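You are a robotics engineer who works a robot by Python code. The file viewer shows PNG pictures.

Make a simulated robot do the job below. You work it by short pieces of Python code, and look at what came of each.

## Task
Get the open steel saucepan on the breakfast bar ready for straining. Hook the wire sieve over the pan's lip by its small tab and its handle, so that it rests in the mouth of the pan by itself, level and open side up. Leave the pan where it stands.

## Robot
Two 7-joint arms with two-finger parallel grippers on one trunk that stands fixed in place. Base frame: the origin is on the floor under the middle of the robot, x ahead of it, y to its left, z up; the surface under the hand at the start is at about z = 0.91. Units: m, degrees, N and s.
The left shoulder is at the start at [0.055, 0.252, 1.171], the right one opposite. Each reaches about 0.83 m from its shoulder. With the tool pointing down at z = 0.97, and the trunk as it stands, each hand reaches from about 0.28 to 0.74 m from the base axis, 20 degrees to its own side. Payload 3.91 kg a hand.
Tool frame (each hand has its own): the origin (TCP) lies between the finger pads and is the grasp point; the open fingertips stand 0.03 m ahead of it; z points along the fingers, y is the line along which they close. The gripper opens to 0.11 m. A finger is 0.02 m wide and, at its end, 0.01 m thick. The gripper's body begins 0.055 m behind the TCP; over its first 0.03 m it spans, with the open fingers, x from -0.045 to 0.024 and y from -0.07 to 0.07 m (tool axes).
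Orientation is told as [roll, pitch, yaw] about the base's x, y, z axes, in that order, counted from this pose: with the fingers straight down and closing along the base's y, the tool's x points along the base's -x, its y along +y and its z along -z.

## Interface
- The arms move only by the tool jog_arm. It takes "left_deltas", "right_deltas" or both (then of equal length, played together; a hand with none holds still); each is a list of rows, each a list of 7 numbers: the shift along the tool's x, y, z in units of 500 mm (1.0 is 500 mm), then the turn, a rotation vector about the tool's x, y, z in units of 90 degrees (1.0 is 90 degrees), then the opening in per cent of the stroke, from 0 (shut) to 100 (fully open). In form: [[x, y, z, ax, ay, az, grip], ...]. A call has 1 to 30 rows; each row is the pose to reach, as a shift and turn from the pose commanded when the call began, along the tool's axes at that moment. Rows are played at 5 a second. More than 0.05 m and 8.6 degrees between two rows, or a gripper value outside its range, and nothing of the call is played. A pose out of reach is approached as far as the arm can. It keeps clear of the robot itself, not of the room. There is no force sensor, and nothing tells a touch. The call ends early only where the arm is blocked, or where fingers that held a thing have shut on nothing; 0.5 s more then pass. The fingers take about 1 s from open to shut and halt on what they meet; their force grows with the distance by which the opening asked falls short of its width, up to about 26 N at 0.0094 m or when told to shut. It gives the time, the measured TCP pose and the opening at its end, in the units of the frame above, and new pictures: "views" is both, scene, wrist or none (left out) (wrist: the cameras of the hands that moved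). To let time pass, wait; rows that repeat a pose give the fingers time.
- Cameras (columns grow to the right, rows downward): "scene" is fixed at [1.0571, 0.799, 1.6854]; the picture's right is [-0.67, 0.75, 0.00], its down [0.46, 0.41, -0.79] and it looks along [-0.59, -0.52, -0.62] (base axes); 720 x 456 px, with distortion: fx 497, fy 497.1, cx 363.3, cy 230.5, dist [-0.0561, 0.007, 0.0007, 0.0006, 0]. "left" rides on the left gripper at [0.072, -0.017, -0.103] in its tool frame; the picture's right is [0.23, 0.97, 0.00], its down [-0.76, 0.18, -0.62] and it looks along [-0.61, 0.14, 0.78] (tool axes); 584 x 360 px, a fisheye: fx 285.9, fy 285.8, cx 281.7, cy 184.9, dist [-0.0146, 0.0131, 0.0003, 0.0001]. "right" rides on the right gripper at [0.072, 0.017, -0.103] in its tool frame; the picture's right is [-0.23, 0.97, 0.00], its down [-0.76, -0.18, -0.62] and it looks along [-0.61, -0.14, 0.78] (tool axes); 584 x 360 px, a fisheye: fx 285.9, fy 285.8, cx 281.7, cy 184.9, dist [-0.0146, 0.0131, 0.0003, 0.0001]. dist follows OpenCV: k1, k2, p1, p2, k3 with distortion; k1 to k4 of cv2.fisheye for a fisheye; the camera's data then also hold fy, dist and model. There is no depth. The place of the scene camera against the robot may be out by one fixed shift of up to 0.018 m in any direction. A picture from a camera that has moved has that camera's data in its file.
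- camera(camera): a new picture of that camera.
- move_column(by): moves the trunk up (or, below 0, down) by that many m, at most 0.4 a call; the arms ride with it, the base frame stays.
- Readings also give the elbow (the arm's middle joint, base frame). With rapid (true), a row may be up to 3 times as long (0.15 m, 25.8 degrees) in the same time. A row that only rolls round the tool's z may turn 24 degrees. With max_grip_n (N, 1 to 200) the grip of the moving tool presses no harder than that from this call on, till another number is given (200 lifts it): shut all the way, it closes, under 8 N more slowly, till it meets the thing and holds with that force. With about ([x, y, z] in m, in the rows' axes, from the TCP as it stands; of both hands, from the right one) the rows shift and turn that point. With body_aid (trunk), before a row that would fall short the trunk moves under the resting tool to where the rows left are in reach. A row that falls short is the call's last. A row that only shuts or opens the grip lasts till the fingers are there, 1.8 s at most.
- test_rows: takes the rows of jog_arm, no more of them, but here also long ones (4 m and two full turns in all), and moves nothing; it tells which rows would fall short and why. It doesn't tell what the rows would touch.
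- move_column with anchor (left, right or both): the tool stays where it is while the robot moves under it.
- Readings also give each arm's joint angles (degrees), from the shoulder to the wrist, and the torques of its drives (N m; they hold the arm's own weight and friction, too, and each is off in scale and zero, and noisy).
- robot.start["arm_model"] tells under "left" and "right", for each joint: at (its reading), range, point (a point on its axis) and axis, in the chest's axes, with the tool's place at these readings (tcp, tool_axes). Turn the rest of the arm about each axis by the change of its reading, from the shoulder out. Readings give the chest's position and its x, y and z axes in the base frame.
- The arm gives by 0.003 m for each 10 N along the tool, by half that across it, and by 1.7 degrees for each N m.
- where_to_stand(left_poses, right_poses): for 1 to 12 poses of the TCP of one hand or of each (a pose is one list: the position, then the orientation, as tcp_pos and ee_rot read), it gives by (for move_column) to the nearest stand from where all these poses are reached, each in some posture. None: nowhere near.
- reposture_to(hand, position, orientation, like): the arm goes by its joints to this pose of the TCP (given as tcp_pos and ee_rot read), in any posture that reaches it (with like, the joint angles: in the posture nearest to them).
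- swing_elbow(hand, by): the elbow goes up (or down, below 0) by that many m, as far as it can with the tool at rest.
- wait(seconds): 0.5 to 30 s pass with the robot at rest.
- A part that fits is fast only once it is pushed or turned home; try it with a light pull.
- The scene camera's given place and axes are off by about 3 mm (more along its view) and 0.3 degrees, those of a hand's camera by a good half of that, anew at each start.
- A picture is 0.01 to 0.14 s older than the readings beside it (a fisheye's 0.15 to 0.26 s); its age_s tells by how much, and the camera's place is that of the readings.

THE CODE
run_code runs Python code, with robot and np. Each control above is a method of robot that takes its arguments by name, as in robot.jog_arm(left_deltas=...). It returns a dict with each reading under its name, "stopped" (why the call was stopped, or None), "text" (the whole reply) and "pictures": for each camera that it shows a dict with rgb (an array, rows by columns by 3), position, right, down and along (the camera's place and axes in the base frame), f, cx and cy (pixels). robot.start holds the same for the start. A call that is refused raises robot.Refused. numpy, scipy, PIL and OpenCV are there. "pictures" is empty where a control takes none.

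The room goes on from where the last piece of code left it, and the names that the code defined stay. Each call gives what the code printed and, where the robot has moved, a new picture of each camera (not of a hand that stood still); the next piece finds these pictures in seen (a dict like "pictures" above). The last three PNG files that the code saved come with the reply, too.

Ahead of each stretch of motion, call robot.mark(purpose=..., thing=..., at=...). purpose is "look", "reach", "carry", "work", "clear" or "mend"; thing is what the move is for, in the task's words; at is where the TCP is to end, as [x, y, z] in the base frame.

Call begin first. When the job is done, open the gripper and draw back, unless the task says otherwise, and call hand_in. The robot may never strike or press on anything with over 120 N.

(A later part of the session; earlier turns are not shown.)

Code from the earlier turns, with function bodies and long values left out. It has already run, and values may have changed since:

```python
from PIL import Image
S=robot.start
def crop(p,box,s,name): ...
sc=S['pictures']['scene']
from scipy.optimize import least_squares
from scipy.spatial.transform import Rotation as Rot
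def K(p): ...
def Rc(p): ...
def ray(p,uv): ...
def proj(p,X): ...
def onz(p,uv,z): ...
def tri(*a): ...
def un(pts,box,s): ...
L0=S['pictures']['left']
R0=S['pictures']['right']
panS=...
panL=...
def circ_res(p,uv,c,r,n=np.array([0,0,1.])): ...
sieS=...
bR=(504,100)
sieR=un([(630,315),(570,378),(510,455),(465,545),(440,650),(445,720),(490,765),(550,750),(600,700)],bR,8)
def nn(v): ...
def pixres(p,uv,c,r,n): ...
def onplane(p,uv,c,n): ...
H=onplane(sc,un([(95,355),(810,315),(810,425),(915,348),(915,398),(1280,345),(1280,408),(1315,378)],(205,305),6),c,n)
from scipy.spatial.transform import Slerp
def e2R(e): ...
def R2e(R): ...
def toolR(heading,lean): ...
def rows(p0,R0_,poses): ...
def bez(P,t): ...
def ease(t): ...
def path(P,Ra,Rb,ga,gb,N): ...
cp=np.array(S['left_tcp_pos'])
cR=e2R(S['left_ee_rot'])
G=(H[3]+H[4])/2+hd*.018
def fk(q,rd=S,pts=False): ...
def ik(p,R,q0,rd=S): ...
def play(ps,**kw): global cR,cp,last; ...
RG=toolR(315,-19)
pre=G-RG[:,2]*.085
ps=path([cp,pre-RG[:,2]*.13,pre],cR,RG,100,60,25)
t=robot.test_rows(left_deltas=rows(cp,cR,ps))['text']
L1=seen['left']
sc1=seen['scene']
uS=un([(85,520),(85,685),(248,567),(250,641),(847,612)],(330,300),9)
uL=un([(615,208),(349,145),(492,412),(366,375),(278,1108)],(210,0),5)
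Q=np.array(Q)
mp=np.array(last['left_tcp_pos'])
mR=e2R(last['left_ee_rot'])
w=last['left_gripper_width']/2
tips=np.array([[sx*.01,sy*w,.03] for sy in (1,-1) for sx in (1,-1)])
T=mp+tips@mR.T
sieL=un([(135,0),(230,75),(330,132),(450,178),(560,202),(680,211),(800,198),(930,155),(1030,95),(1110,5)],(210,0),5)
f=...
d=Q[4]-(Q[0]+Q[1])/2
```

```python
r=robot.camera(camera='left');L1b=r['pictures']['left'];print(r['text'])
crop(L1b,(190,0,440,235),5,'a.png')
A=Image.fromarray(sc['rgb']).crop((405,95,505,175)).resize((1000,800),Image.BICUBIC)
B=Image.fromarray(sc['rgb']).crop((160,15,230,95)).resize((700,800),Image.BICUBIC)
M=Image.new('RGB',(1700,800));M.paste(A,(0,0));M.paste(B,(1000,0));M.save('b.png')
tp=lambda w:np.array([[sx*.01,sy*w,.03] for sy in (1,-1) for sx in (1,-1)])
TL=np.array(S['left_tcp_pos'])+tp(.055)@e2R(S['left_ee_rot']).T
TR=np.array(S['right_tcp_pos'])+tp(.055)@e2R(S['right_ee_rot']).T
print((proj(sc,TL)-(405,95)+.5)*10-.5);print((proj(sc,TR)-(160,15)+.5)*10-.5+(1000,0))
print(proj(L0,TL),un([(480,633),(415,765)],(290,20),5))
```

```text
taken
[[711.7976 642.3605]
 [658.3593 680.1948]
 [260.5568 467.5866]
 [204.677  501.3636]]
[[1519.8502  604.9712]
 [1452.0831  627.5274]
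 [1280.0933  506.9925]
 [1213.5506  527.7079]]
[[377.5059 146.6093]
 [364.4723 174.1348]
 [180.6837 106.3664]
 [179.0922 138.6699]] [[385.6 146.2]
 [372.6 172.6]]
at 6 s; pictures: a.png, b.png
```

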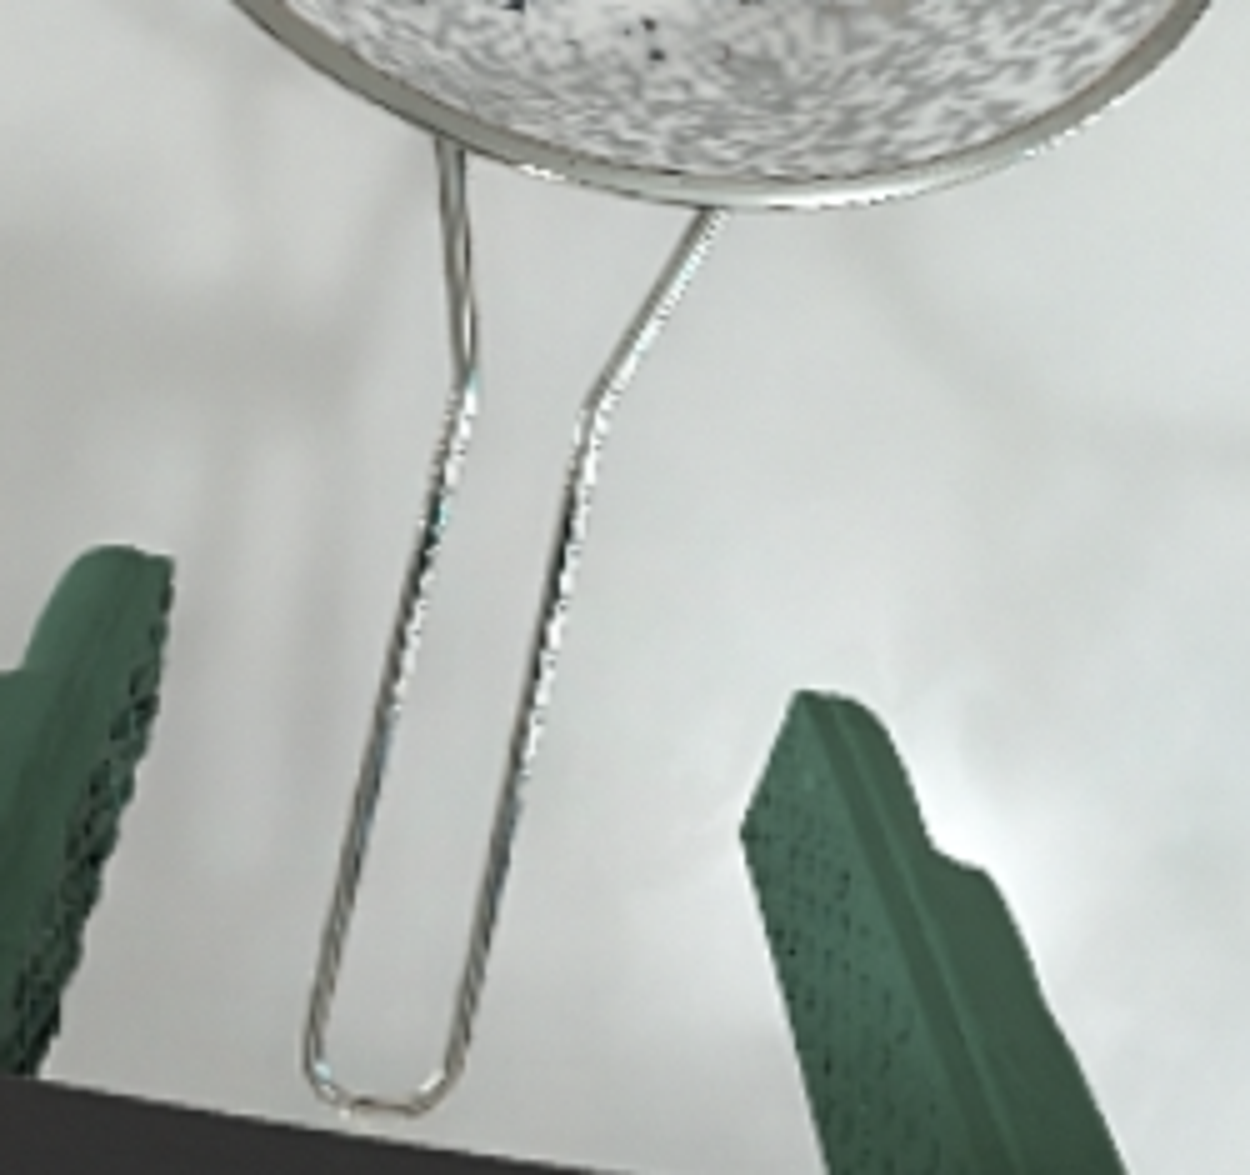

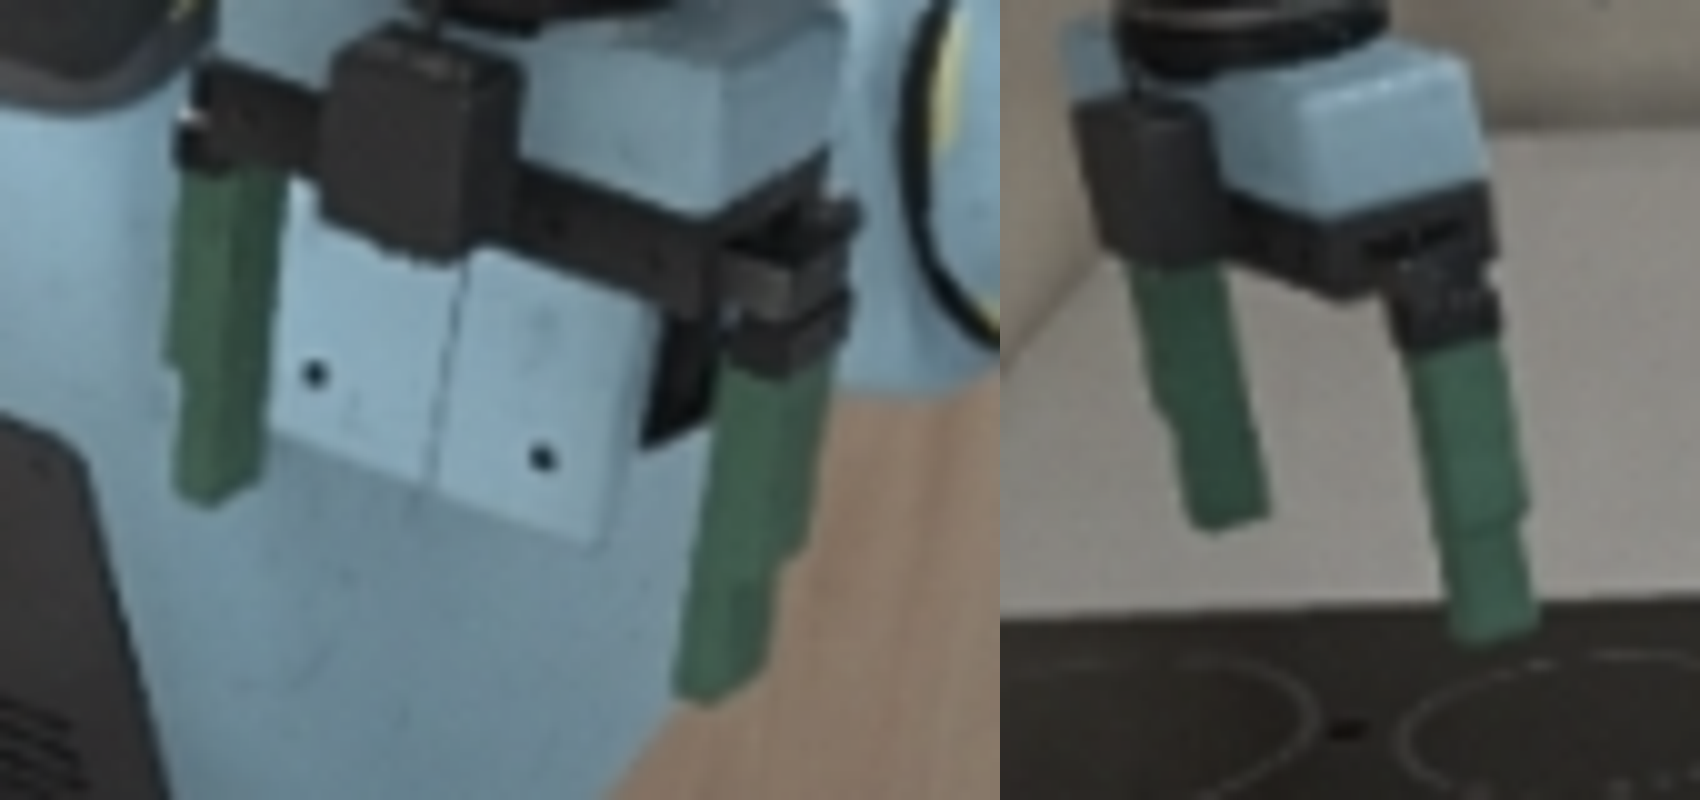

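```python
def adj(p,v):
    q=dict(p);R=Rc(p);R2=R@Rot.from_rotvec(v[3:6]).as_matrix()
    q['position']=np.array(p['position'])+R@v[:3];q['right'],q['down'],q['along']=R2.T;return q
pose0=(np.array(S['left_tcp_pos']),e2R(S['left_ee_rot']));poseR=(np.array(S['right_tcp_pos']),e2R(S['right_ee_rot']));pose1=(mp,mR)
def cres(p,uv,c,r,n):
    X=onplane(p,uv,c,n);u=(X-c)/np.linalg.norm(X-c,axis=1)[:,None];Y=c+r*u
    P=proj(p,Y);t=proj(p,Y+1e-4*np.cross(n,u))-P;t/=np.linalg.norm(t,axis=1)[:,None];e=uv-P
    return t[:,0]*e[:,1]-t[:,1]*e[:,0]
Z=np.array([0,0,1.])
def sievepts(v):
    a,b,c_,d,e,t,dz,dz2=v
    return np.array([[a,b,dz],[a,-b,dz],[c_,d,dz],[c_,-d,dz],[e,0,dz2],[-t,0,dz]])
def ba(v,parts=False):
    s=adj(sc,v[0:6]);l0=adj(L0,v[6:12]);l1=adj(L1,v[6:12]);r0=adj(R0,v[12:18])
    dw,tz,hw=v[18:21]
    def tp(po,w): return po[0]+np.array([[sx*hw,sy*(w+dw),tz] for sy in (1,-1) for sx in (1,-1)])@po[1].T
    o=[v[0:3]/.008,v[3:6]/.004,v[6:9]/.0015,v[9:12]/.003,v[12:15]/.0015,v[15:18]/.003,[dw/.002,(tz-.03)/.002,(hw-.01)/.001]]
    o.append((proj(s,tp(pose0,.055)[1:])-un([(672,692),(259,478),(208,507)],(405,95),10)).ravel()/.7)
    o.append((proj(s,tp(poseR,.055)[2:])-un([(272,516),(210,533)],(160,15),10)).ravel()/.7)
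    o.append((proj(s,tp(pose1,.0324)[:2])-un([(378,294),(473,311)],(330,300),9)).ravel()/.7)
    o.append((proj(l1,tp(pose1,.0324)[:3])-un([(697,690),(640,830),(74,557)],(210,0),5)).ravel()/1.5)
    o.append((proj(l0,tp(pose0,.055)[:2])-un([(480,633),(415,765)],(290,20),5)).ravel()/1.5)
    o.append(cres(s,panS,v[21:24],v[24],Z)/1);o.append(cres(l0,panL,v[21:24],v[24],Z)/1)
    o.append(np.r_[proj(s,v[25:28])[0]-un((925,925),(420,220),7),proj(l0,v[25:28])[0]-un((795,955),(290,20),5)]/2)
    c=v[28:31];Rs=Rot.from_euler('xyz',v[31:34]).as_matrix();n=Rs[:,2]
    o+=[cres(s,sieS,c,v[34],n)/1.,cres(l1,sieL,c,v[34],n)/1.5,cres(r0,sieR,c,v[34],n)/1.5]
    P=c+sievepts(v[35:43])@Rs.T
    o.append((proj(s,P[:5])-uS).ravel()/.5);o.append((proj(l1,P[:5])-uL).ravel()/1)
    o.append(np.r_[proj(s,P[5])[0]-un((95,355),(205,305),6),proj(r0,P[5])[0]-un((403,787),bR,8)]/.7)
    return o if parts else np.concatenate([np.ravel(x) for x in o])
v0=np.r_[np.zeros(18),0,.03,.01,.303,.472,1,.09,.44,.68,1,.75,.35,.98,0,.12,np.radians(135.9),.089,.088,.019,.12,.01,.24,.11,-.002,-.002]
F=least_squares(ba,v0,x_scale=.01);V=F.x
sd=np.sqrt(np.diag(np.linalg.inv(F.jac.T@F.jac)))
for nme,a,b in (('scene',0,6),('left',6,12),('right',12,18),('fing',18,21),('pan',21,25),('panh',25,28),('sieve',28,35),('shape',35,43)): print(nme,V[a:b],sd[a:b])
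print(np.degrees(V[31:34]))
for x in ba(V,True): print(np.round(x,1))
print('contact',onz(adj(sc,V[:6]),un((590,510),(205,305),6),.91))
```

```text
scene [-0.0011 -0.0047  0.0023 -0.0004  0.0006  0.0003] [0.0024 0.0029 0.0021 0.0029 0.0023 0.0016]
left [-0.0017  0.      0.0008 -0.0001 -0.0032  0.001 ] [0.0006 0.0008 0.0012 0.0028 0.0026 0.0027]
right [-0.     -0.0002  0.      0.0003 -0.0002 -0.0007] [0.0015 0.0014 0.0014 0.0028 0.0024 0.0024]
fing [0.0009 0.0284 0.0094] [0.0004 0.0013 0.0003]
pan [0.3032 0.4689 1.002  0.0889] [0.0007 0.0007 0.0017 0.0004]
panh [0.4375 0.6796 1.0025] [0.0033 0.003  0.0039]
sieve [ 0.7505  0.3532  0.9919 -0.0121  0.1179  2.3633  0.0891] [0.0008 0.0009 0.0018 0.0127 0.0086 0.0051 0.0005]
shape [ 0.0874  0.0188  0.1192  0.009   0.2365  0.1121 -0.0023 -0.001 ] [0.0007 0.0004 0.0007 0.0004 0.0014 0.0012 0.0011 0.0023]
[ -0.6912   6.7527 135.4046]
[-0.1 -0.6  0.3]
[-0.1  0.2  0.1]
[-1.1  0.   0.5]
[-0.  -1.1  0.3]
[-0.  -0.1  0. ]
[ 0.1 -0.1 -0.2]
[ 0.5 -0.8 -0.6]
[-0.3  0.2  0.   0.1 -0.2  0.5]
[-0.1 -0.3 -0.1  0. ]
[-0.6 -0.2 -1.  -0.2]
[ 0.9 -0.9  0.9 -0.9  0.4 -0.8]
[-1.5  1.9 -1.2  1.6]
[-0.3 -0.4  0.4  0.3  0.7  0.6 -0.1 -0.5 -0.4 -0.5 -0.4 -0.5  0.8  0.2
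  0.3  0.6 -0.1  0. ]
[ 0.  -0.2 -0.6  0.1  0.5  0.3  0.3 -0.3 -0.4 -0.1  0.3  0.5  0.2 -0.7
  0.4  0.3 -0.2 -0.3]
[-0.1  0.   0.1 -0. ]
[ 0.1 -0.3  0.   0.6  0.3 -0.4 -0.8 -1.1 -0.4  0.  -0.3  0.1  0.4 -0.2
 -0.4 -0.2]
[-0.3 -0.2 -0.   0.2  0.2  0.4  0.3  0.2  0.6  0.3]
[-0.6 -0.4  0.4  0.7  0.3 -0.2 -0.1  0.5  0. ]
[-0.8  0.5  0.5 -0.4 -0.3 -0.   0.5  0.5  0.  -0.2]
[ 0.4  0.3 -0.1 -0.   0.8 -0.9  0.8  1.  -1.1 -0.2]
[ 0.1 -0.3 -0.1  0.1]
contact [[0.7334 0.3633 0.91  ]]
at 6 s; pictures: none, as the robot has not moved
```

```python
cS=V[28:31].copy();RS=Rot.from_euler('xyz',V[31:34]).as_matrix()
G=cS+RS@np.array([.134,0,-.002]);RG=toolR(315.4,-19)
print(G)
cp=np.array(last['left_tcp_pos']);cR=e2R(last['left_ee_rot'])
ps=path([cp,G],cR,RG,60,42,8)
t=robot.test_rows(left_deltas=rows(cp,cR,ps))['text'];print(t)
if 'every row' in t:
    robot.mark(purpose='reach',thing='wire sieve handle',at=[float(x) for x in G])
    play(ps)
    e=RG.T@(np.array(last['left_tcp_pos'])-G);print('err tool',e)
    if abs(e[1])<.003 and np.linalg.norm(e)<.005:
        play([(cp,cR,0)])
```

```text
[0.6559 0.4465 0.9741]
every row is in reach
None
clock: 7.5
left_tcp_pos: [0.6553, 0.4473, 0.9728]
left_ee_rot: [0.1, 18.9, 135.7]
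left_gripper_width: 0.046
left_joint angles: [-46.7, 143.1, 29.4, 48.8, -26.2, 58.0, -58.2]
left_joint torques: [20.63, 4.43, 3.88, -4.25, 0.23, -0.25, 0.02]
left_elbow: [0.3204, 0.4373, 1.2399]
right_tcp_pos: [0.4165, -0.3452, 1.2639]
right_ee_rot: [0.0, 0.0, -0.1]
right_gripper_width: 0.1101
right_joint angles: [1.2, 129.4, 47.2, 97.2, 129.0, -101.2, 34.8]
right_joint torques: [10.92, 7.9, 6.19, -4.18, 0.05, 0.01, 0.04]
right_elbow: [0.158, -0.4976, 1.3777]
left joints allow a turn about the tool's z of: [120.0, -230.0]
trunk travel left (down, up): [-0.432, 0.083]
chest position: [0.0361, 0.0002, 1.1802]
chest axes: [[0.9193, 0.0, -0.3936], [0.0, 1.0, 0.0], [0.3936, 0.0, 0.9193]]
aim [0.6559 0.4465 0.9741] [  0.   19.  135.4]
err tool [-0.0014 -0.0001  0.0009]
None
clock: 8.1
left_tcp_pos: [0.6554, 0.4471, 0.9728]
left_ee_rot: [0.1, 18.9, 135.6]
left_gripper_width: 0.0256
left_joint angles: [-46.7, 143.1, 29.4, 48.8, -26.2, 58.1, -58.2]
left_joint torques: [20.1, 4.05, 3.85, -4.73, 0.2, -0.16, -0.01]
left_elbow: [0.3204, 0.4373, 1.2399]
right_tcp_pos: [0.4166, -0.3451, 1.2639]
right_ee_rot: [0.0, 0.0, -0.1]
right_gripper_width: 0.1101
right_joint angles: [1.1, 129.4, 47.2, 97.2, 129.0, -101.2, 34.8]
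right_joint torques: [10.8, 8.03, 6.06, -4.07, 0.06, 0.0, -0.01]
right_elbow: [0.158, -0.4976, 1.3777]
left joints allow a turn about the tool's z of: [120.0, -230.0]
trunk travel left (down, up): [-0.432, 0.083]
chest position: [0.0362, 0.0002, 1.1802]
chest axes: [[0.9193, 0.0, -0.3936], [0.0, 1.0, 0.0], [0.3936, 0.0, 0.9193]]
aim [0.6559 0.4465 0.9741] [  0.   19.  135.4]
at 8 s; pictures: scene, left
```

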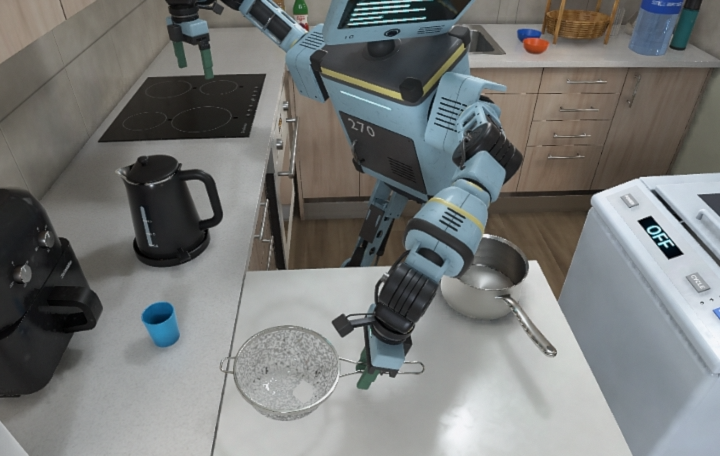

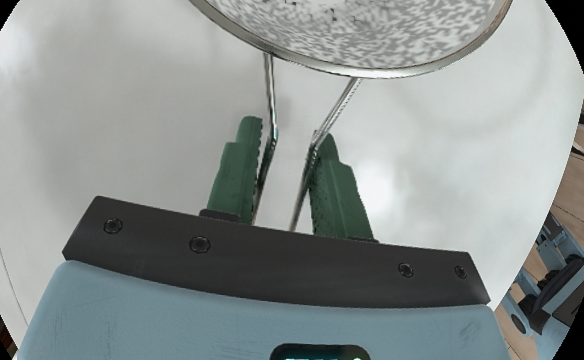

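```python
L2=seen['left'];sc2=seen['scene'];pose2=(np.array(last['left_tcp_pos']),e2R(last['left_ee_rot']))
def circle(c,R,r,N=72):
    th=np.linspace(0,2*np.pi,N,endpoint=False);return c+r*(np.outer(np.cos(th),R[:,0])+np.outer(np.sin(th),R[:,1]))
from PIL import ImageDraw
def over(p,sets,box,s,name):
    im=Image.fromarray(p['rgb']).crop(box);im=im.resize((im.width*s,im.height*s),Image.BICUBIC);d=ImageDraw.Draw(im)
    for X,col in sets:
        for u in (proj(p,X)-box[:2]+.5)*s-.5: d.ellipse([u[0]-2,u[1]-2,u[0]+2,u[1]+2],fill=col)
    im.save(name)
def smodel(c,R): return [(circle(c,R,V[34]),'red'),(c+sievepts(V[35:43])@R.T,'blue')]
over(adj(L2,V[6:12]),smodel(cS,RS),(170,0,530,250),4,'a.png')
over(adj(sc2,V[:6]),smodel(cS,RS),(205,305,445,435),6,'b.png')
cT=pose2[1].T@(cS-pose2[0]);RT=pose2[1].T@RS
def tool_for(c,head,pitch=0):
    Rs=Rot.from_euler('xyz',[0,pitch,head],degrees=True).as_matrix();R=Rs@RT.T;return np.array(c)-R@cT,R
PC=V[21:24].copy()
for head in (135,120,105,95):
    pa,Ra=tool_for(PC+[0,0,.11],head);pb,Rb=tool_for(PC,head)
    ps=path([cp,cp+[0,0,.2],pa+[0.03,0,.05],pa],cR,Ra,0,0,24)
    print(head,pa,robot.test_rows(left_deltas=rows(cp,cR,ps+[(pb,Rb,0),(pb-Rb[:,2]*.12,Rb,50)]))['text'])
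```

```text
135 [0.2078 0.5644 1.1088] every row is in reach
120 [0.2357 0.5858 1.1088] every row is in reach
105 [0.2683 0.5993 1.1088] every row is in reach
95 [0.2915 0.6034 1.1088] every row is in reach
at 8 s; pictures: scene, a.png, b.png
```

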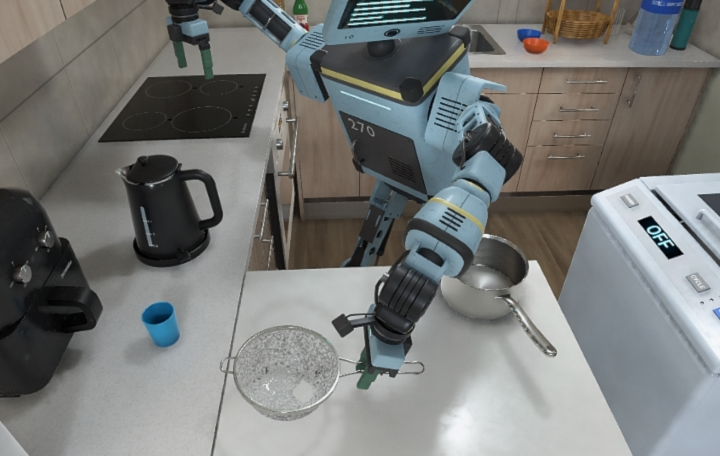

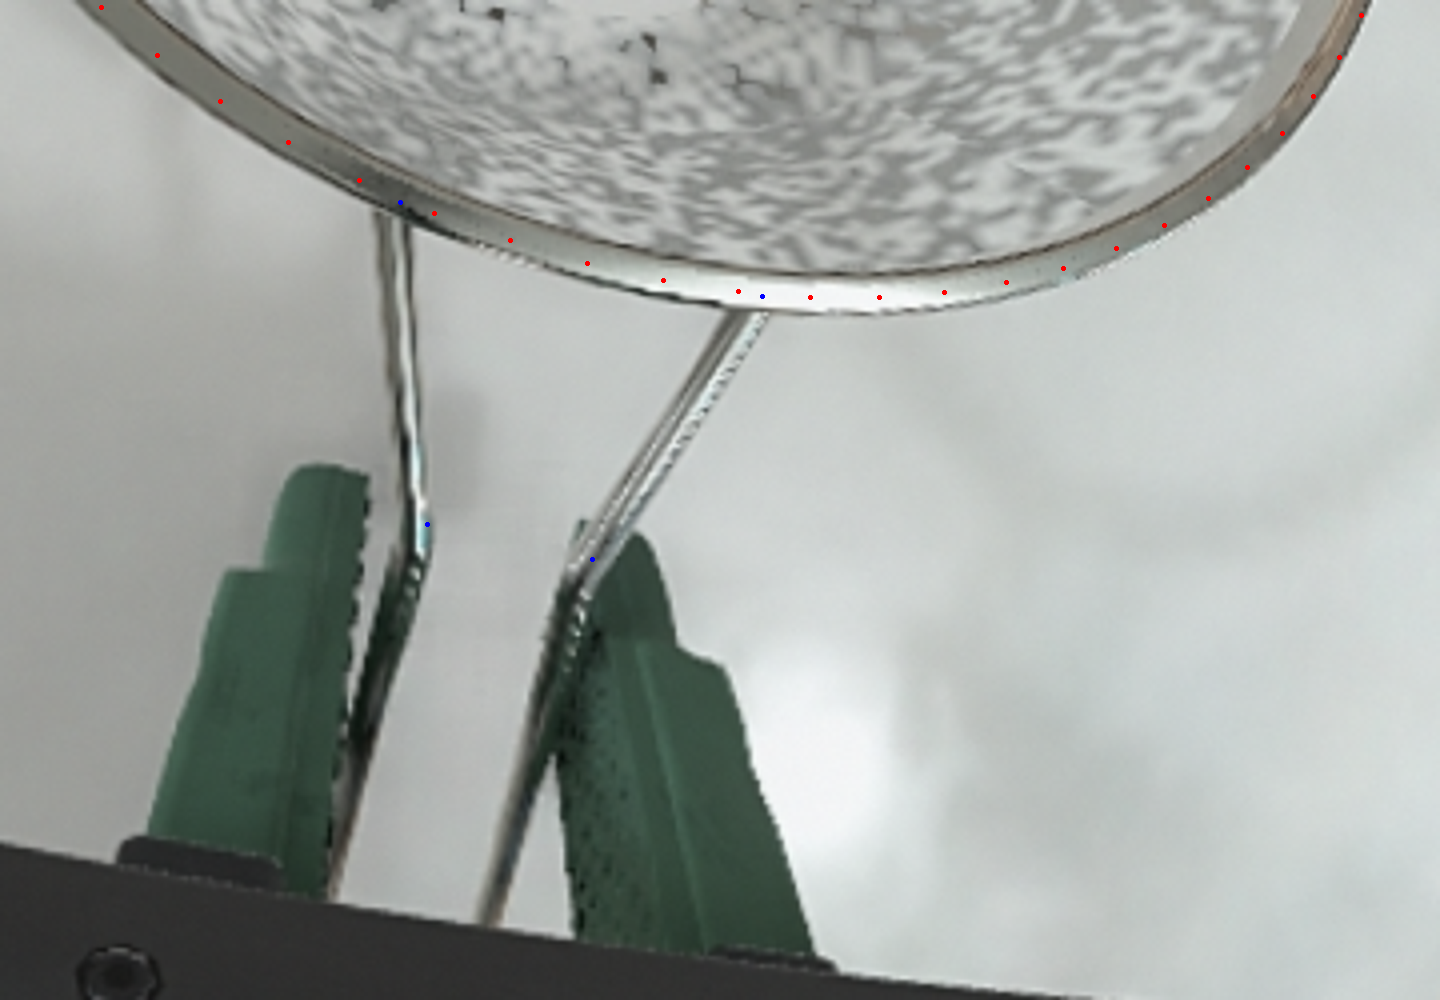

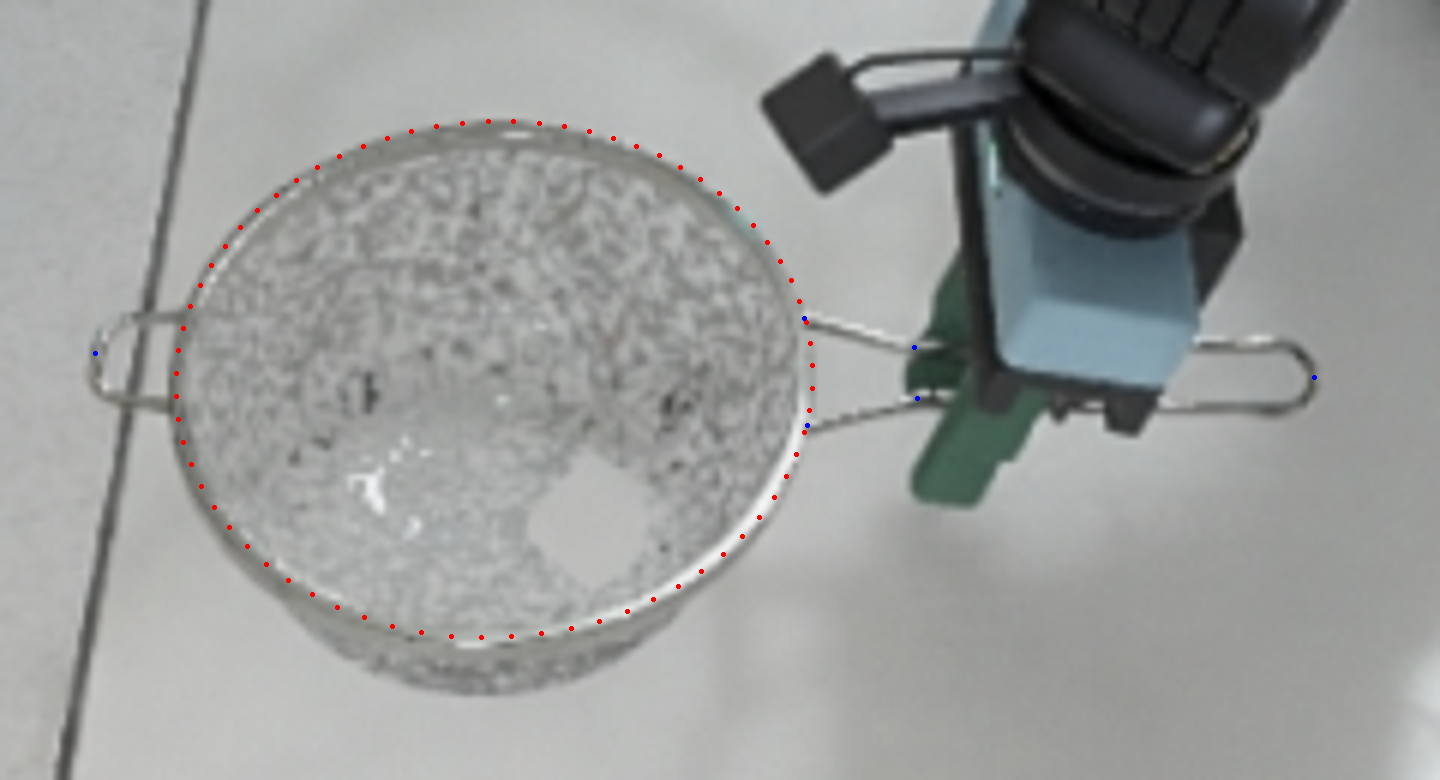

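```python
pm,Rm=tool_for([.56,.39,1.125],122)
ps=path([cp,cp+[0,0,.09],pm+[.12,-.03,0],pm],cR,Rm,0,0,16)
t=robot.test_rows(left_deltas=rows(cp,cR,ps))['text'];print(t)
if 'every row' in t:
    robot.mark(purpose='carry',thing='wire sieve',at=[float(x) for x in tool_for(PC,105)[0]])
    play(ps)
```

```text
every row is in reach
None
clock: 11.5
left_tcp_pos: [0.4886, 0.5066, 1.1232]
left_ee_rot: [0.8, 12.6, 122.5]
left_gripper_width: 0.0241
left_joint angles: [-1.6, 123.4, 15.8, 81.7, -46.9, 76.5, -58.1]
left_joint torques: [12.87, 13.09, 6.22, -3.36, 0.2, 0.14, -0.08]
left_elbow: [0.1597, 0.5226, 1.3313]
right_tcp_pos: [0.4166, -0.345, 1.2639]
right_ee_rot: [0.0, 0.0, -0.1]
right_gripper_width: 0.1101
right_joint angles: [1.5, 129.4, 47.3, 97.0, 129.1, -101.5, 34.8]
right_joint torques: [11.49, 8.13, 5.98, -3.92, 0.05, 0.02, 0.07]
right_elbow: [0.1602, -0.4952, 1.3736]
left joints allow a turn about the tool's z of: [120.0, -250.0]
trunk travel left (down, up): [-0.432, 0.083]
chest position: [0.0377, -0.0, 1.1781]
chest axes: [[0.9178, 0.0, -0.3971], [0.0, 1.0, -0.0001], [0.3971, 0.0001, 0.9178]]
aim [0.4885 0.5045 1.1218] [  0.7836  12.1441 122.3379]
at 12 s; pictures: scene, left
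```

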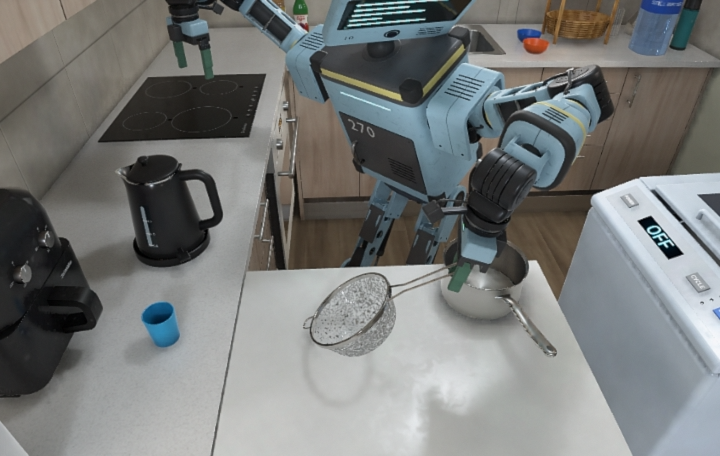

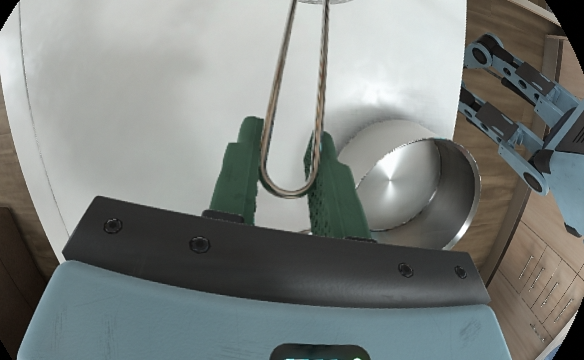

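```python
L3=seen['left'];sc3=seen['scene'];pose3=(np.array(last['left_tcp_pos']),e2R(last['left_ee_rot']))
crop(sc3,(290,230,510,410),6,'a.png')
crop(L3,(180,0,500,260),4,'b.png')
```

```text
at 12 s; pictures: a.png, b.png
```

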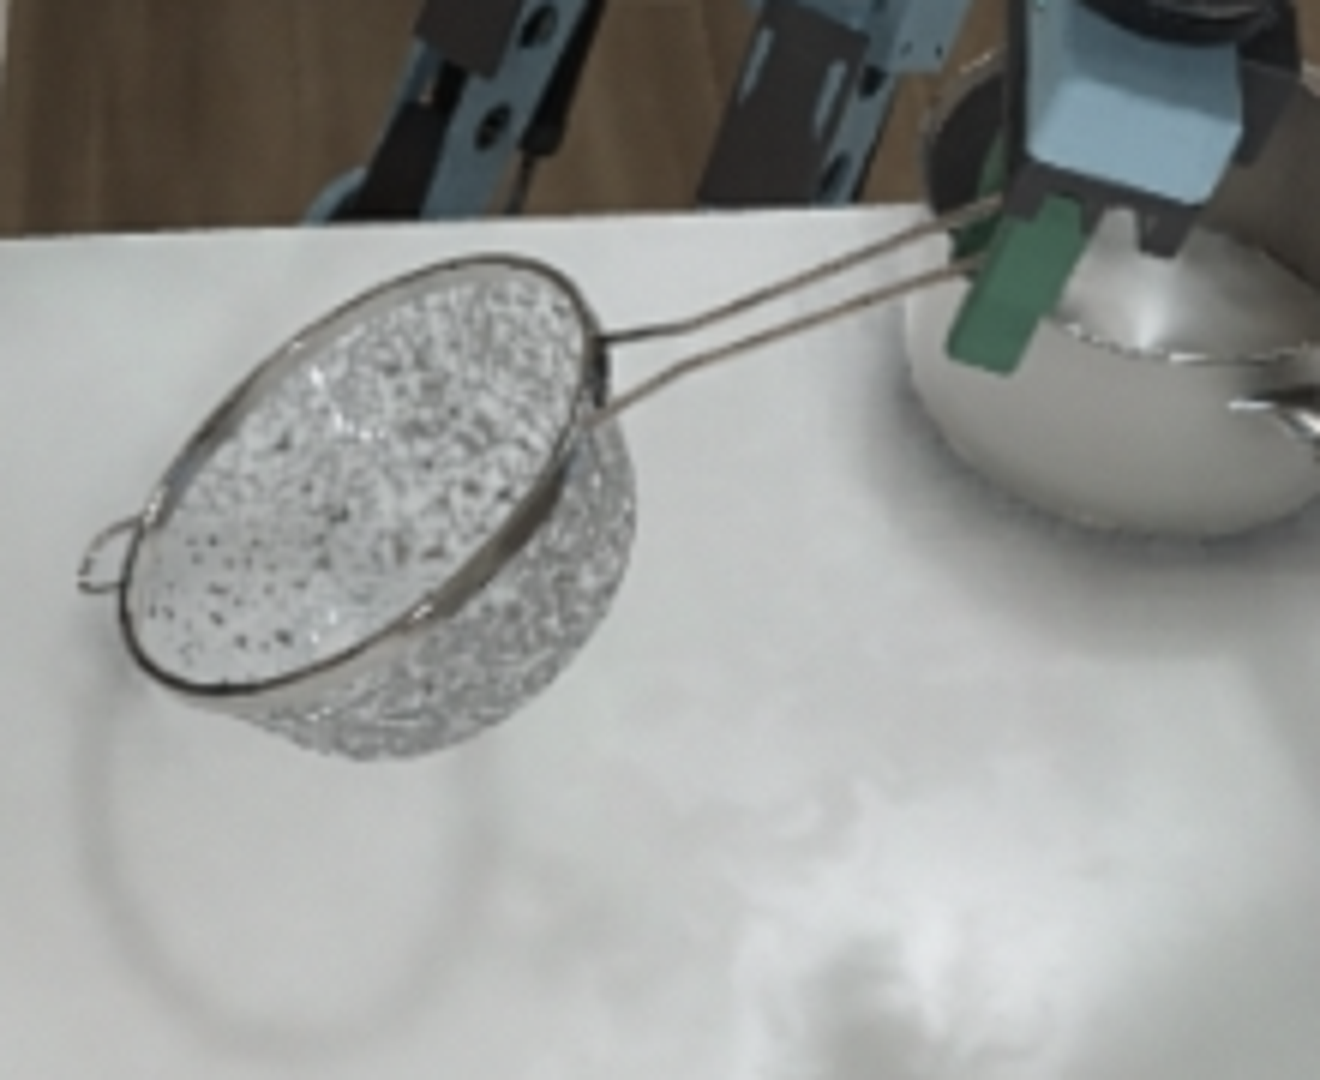

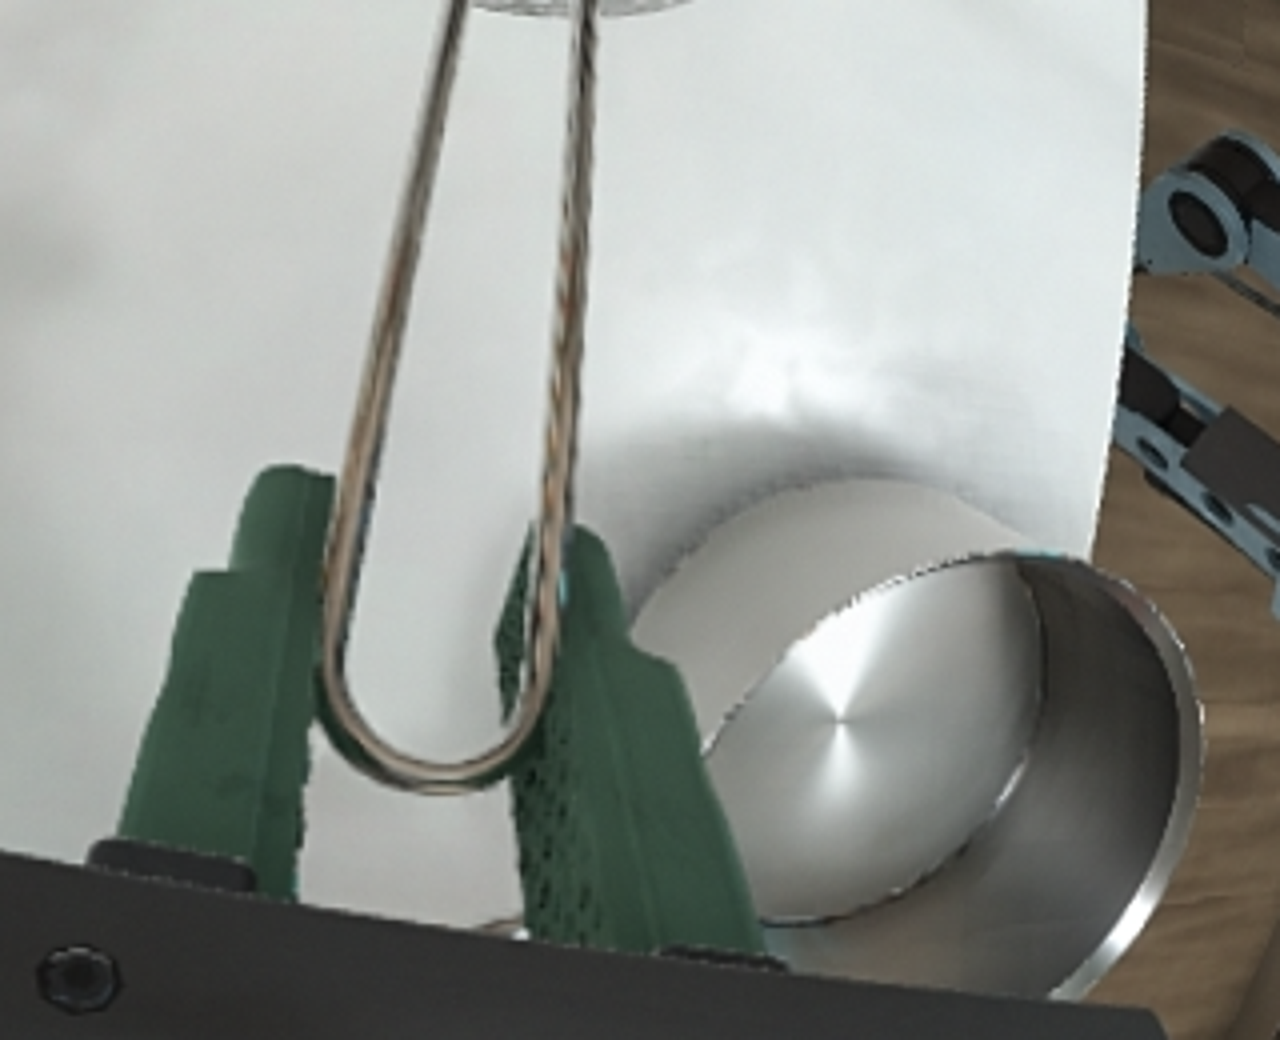

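```python
def fit_sieve(obs,c0,e0):
    def fn(v):
        c=v[:3];R=Rot.from_euler('xyz',v[3:6]).as_matrix();P=c+sievepts(V[35:43])@R.T;o=[]
        for p,kind,uv,sg in obs:
            if isinstance(kind,str): o.append(cres(p,uv,c,V[34],R[:,2])/sg)
            else: o.append((proj(p,P[kind])-uv).ravel()/sg)
        return np.concatenate(o)
    f=least_squares(fn,np.r_[c0,np.radians(e0)],x_scale=.01)
    print('sieve',f.x[:3],np.degrees(f.x[3:]),np.round(f.fun,1))
    return f.x[:3],Rot.from_euler('xyz',f.x[3:6]).as_matrix()
s3=adj(sc3,V[:6]);l3=adj(L3,V[6:12])
c3,R3=fit_sieve([(s3,'rim',un([(120,600),(150,500),(230,392),(320,315),(420,264),(500,255),(570,285),(598,350),(550,480),(430,600),(330,668),(220,696),(150,670)],(290,230),6),1),
 (s3,[0,1,2,3,5],un([(603,340),(595,418),(688,328),(685,367),(88,560)],(290,230),6),.7),
 (l3,[4],un([(435,780)],(180,0),4),2)],[.6,.35,1],[0,-35,122])
for X in c3+sievepts(V[35:43])@R3.T: print(X,pose3[1].T@(X-pose3[0]))
over(s3,smodel(c3,R3),(290,230,510,410),6,'a.png')
over(l3,[(circle(PC,np.eye(3),V[24]),'red'),(np.array([[PC[0],PC[1],.914]]),'blue')],(180,0,500,260),4,'b.png')
print('pan bottom',tri((l3,un((838,721),(180,0),4)),(adj(L0,V[6:12]),un((365,340),(290,20),5))))
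```

```text
sieve [0.5893 0.3452 1.0013] [ -1.6624 -33.4933 123.3014] [ 0.6  0.1 -0.1  0.2  0.4 -0.5 -1.3 -0.2 -0.1 -0.9  0.3  1.   0.6  0.2
 -0.7 -1.5  1.3  0.5 -0.4 -0.1  0.1 -1.   0.8 -0.  -0.1]
[0.5328 0.3971 1.0472] [0.0967 0.0202 0.0998]
[0.5646 0.4173 1.0481] [ 0.097  -0.0174  0.0984]
[0.5265 0.4246 1.065 ] [0.0747 0.011  0.0765]
[0.5417 0.4342 1.0654] [ 0.0748 -0.0069  0.0758]
[0.4808 0.5105 1.131 ] [-0.0056  0.0046 -0.0092]
[0.64   0.2682 0.9376] [ 0.2351 -0.003   0.2427]
pan bottom (array([0.3023, 0.4692, 0.9173]), [array([ 0.5, -1.1]), array([1., 0.])])
at 12 s; pictures: a.png, b.png
```

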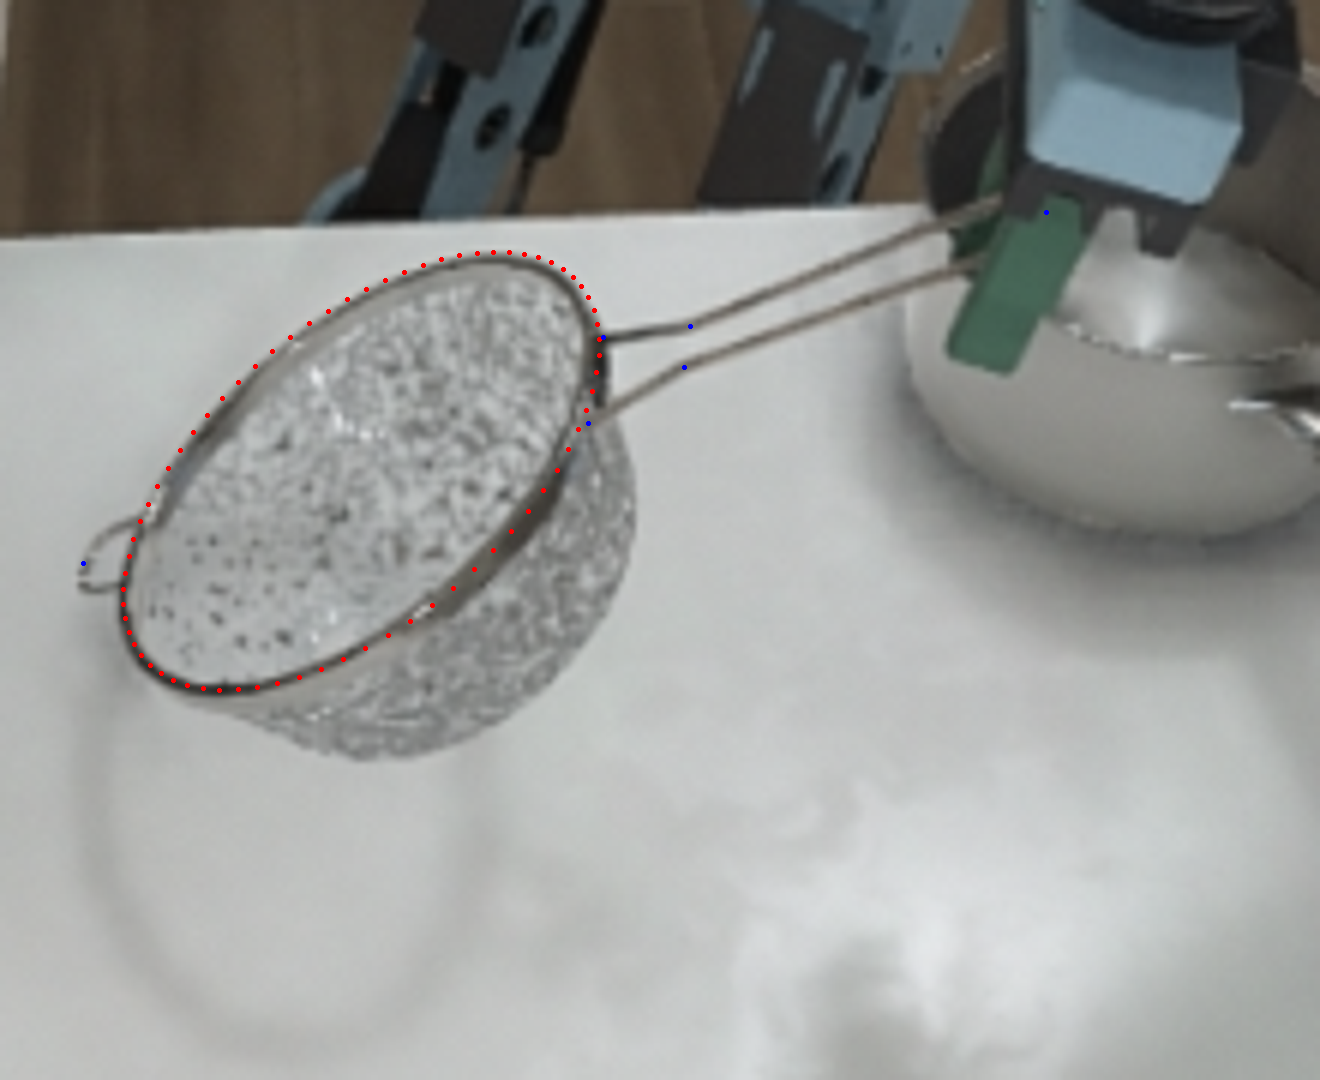

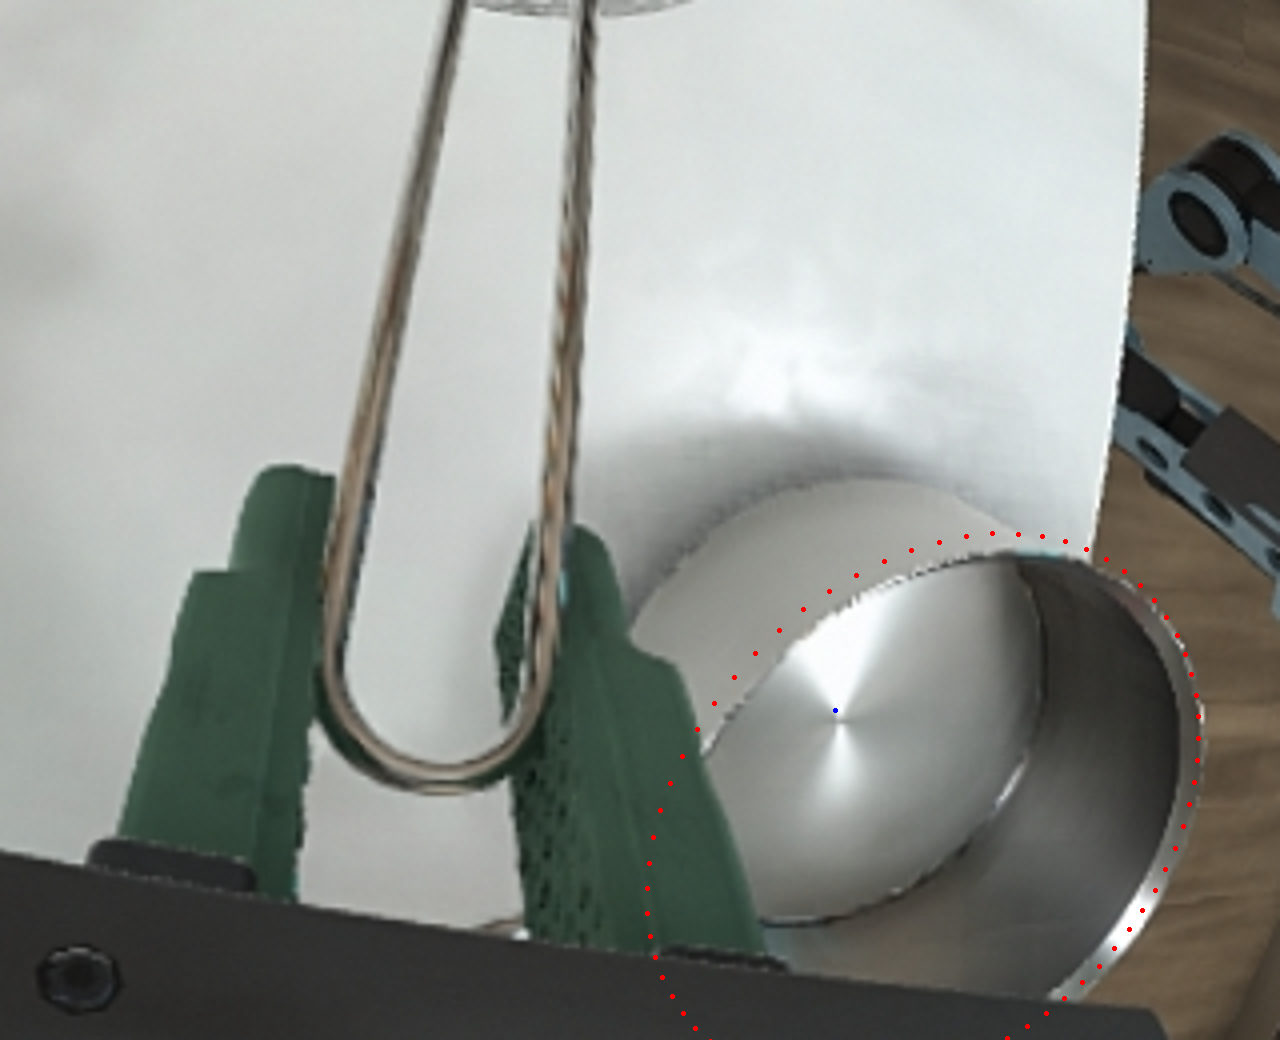

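```python
cp=np.array(last['left_tcp_pos']);cR=e2R(last['left_ee_rot'])
for hd_,hp in ((102,102),(102,115),(102,135)):
    u=np.array([np.cos(np.radians(hd_)),np.sin(np.radians(hd_)),0])
    pd=np.r_[c3[:2],.964]+.226*u;Rd=toolR(hd_+180,-27)
    g2=np.r_[c3[:2],.975]+.133*u;Rg2=toolR(hd_+180,-51)
    up=np.array([np.cos(np.radians(hp)),np.sin(np.radians(hp)),0]);pp=PC+.134*up;Rp=toolR(hp+180,-44)
    ps=path([cp,pd],cR,Rd,0,0,4)+path([pd,g2],Rd,Rg2,40,40,4)+path([g2,g2+[0,0,.2],pp+[.05,0,.13],pp+[0,0,.11]],Rg2,Rp,0,0,12)+[(pp,Rp,0),(pp+[0,0,.1]+.04*up,Rp,50)]
    print(pd,g2,robot.test_rows(left_deltas=rows(cp,cR,ps))['text'])
    q=last['left_joint angles']
    for p,R in ((pd,Rd),(g2,Rg2),(pp+[0,0,.11],Rp),(pp,Rp)):
        q,e=ik(p,R,q,last);print(q,e,fk(q,last,True)[2][[3,5]].ravel())
```

```text
[0.5423 0.5662 0.964 ] [0.5617 0.4753 0.975 ] every row is in reach
[ -47.  127.   29.   44.  -20.   78. -109.] 0.0 [0.2644 0.509  1.2165 0.5278 0.6462 1.1322]
[ -50.  127.   31.   50.    2.   79. -113.] 0.0 [0.2671 0.5085 1.2062 0.5323 0.6176 1.092 ]
[  59.  118.  -52.   83.  -24.   94. -109.] 0.0 [-0.0077  0.5569  1.2909  0.2467  0.7278  1.2541]
[  64.  111.  -68.   84.  -28.   84. -116.] 0.0 [0.0039 0.5726 1.2482 0.2458 0.731  1.1401]
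[0.5423 0.5662 0.964 ] [0.5617 0.4753 0.975 ] every row is in reach
[ -47.  127.   29.   44.  -20.   78. -109.] 0.0 [0.2644 0.509  1.2165 0.5278 0.6462 1.1322]
[ -50.  127.   31.   50.    2.   79. -113.] 0.0 [0.2671 0.5085 1.2062 0.5323 0.6176 1.092 ]
[ 80. 123. -66.  93. -29.  88. -95.] 0.0 [-0.0693  0.546   1.2674  0.1906  0.7111  1.2462]
[  78.  119.  -81.   95.  -28.   74. -107.] 0.0 [-0.0516  0.5574  1.2523  0.1925  0.708   1.1381]
[0.5423 0.5662 0.964 ] [0.5617 0.4753 0.975 ] every row is in reach
[ -47.  127.   29.   44.  -20.   78. -109.] 0.0 [0.2644 0.509  1.2165 0.5278 0.6462 1.1322]
[ -50.  127.   31.   50.    2.   79. -113.] 0.0 [0.2671 0.5085 1.2062 0.5323 0.6176 1.092 ]
[107. 134. -75. 110. -41.  81. -68.] 0.0 [-0.1521  0.5115  1.2012  0.116   0.6568  1.249 ]
[ 85. 133. -90. 111. -28.  58. -95.] 0.0 [-0.1243  0.5158  1.2676  0.1164  0.6588  1.1375]
at 12 s; pictures: scene
```

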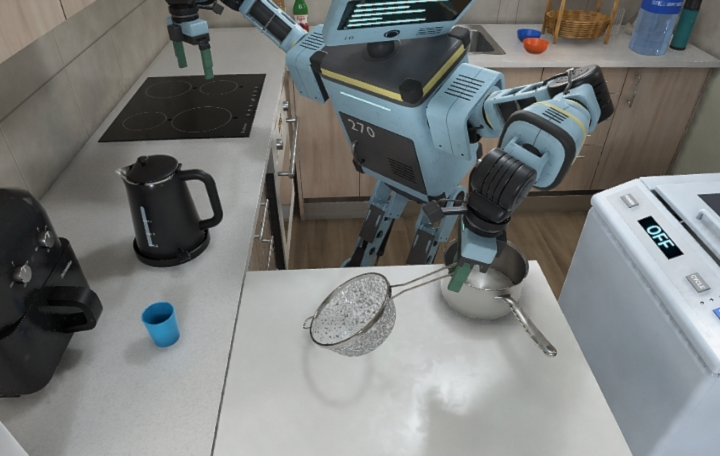

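```python
gS=R3.T@(cp-c3);print(gS)
e3=Rot.from_matrix(R3).as_euler('xyz',degrees=True)
Rd=toolR(102+180,-27);sl=Slerp([0,1],Rot.from_matrix([cR,Rd]))
ps=[]
for t in np.arange(1,15)/14:
    s=ease(t)
    Rs=Rot.from_euler('xyz',e3+(np.array([0,6.8,102.8])-e3)*s,degrees=True).as_matrix()
    ps.append((c3+np.array([0,0,.992-c3[2]])*s+Rs@gS,sl(s).as_matrix(),0))
t=robot.test_rows(left_deltas=rows(cp,cR,ps))['text'];print(t,ps[-1][0])
if 'every row' in t:
    robot.mark(purpose='mend',thing='wire sieve',at=[float(x) for x in ps[-1][0]])
    play(ps)
```

```text
[ 0.2259 -0.0043 -0.0035]
every row is in reach [0.544  0.5645 0.9618]
None
clock: 14.6
left_tcp_pos: [0.5416, 0.5641, 0.9608]
left_ee_rot: [0.3, 26.9, 102.0]
left_gripper_width: 0.0241
left_joint angles: [-48.7, 125.2, 34.7, 43.9, -25.1, 78.4, -107.5]
left_joint torques: [16.29, 5.72, 4.15, -3.53, 0.45, -0.13, 0.05]
left_elbow: [0.2574, 0.5129, 1.2111]
right_tcp_pos: [0.4166, -0.3451, 1.2639]
right_ee_rot: [0.0, 0.0, -0.1]
right_gripper_width: 0.1101
right_joint angles: [1.5, 129.5, 47.3, 97.0, 129.1, -101.5, 34.8]
right_joint torques: [11.12, 8.18, 5.94, -4.1, 0.05, -0.02, 0.02]
right_elbow: [0.1602, -0.4952, 1.3736]
left joints allow a turn about the tool's z of: [70.0, -300.0]
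trunk travel left (down, up): [-0.432, 0.083]
chest position: [0.0377, -0.0001, 1.1781]
chest axes: [[0.9177, 0.0, -0.3972], [0.0, 1.0, 0.0], [0.3972, 0.0, 0.9177]]
aim [0.544  0.5645 0.9618] [ -0.  27. 102.]
at 15 s; pictures: scene, left
```

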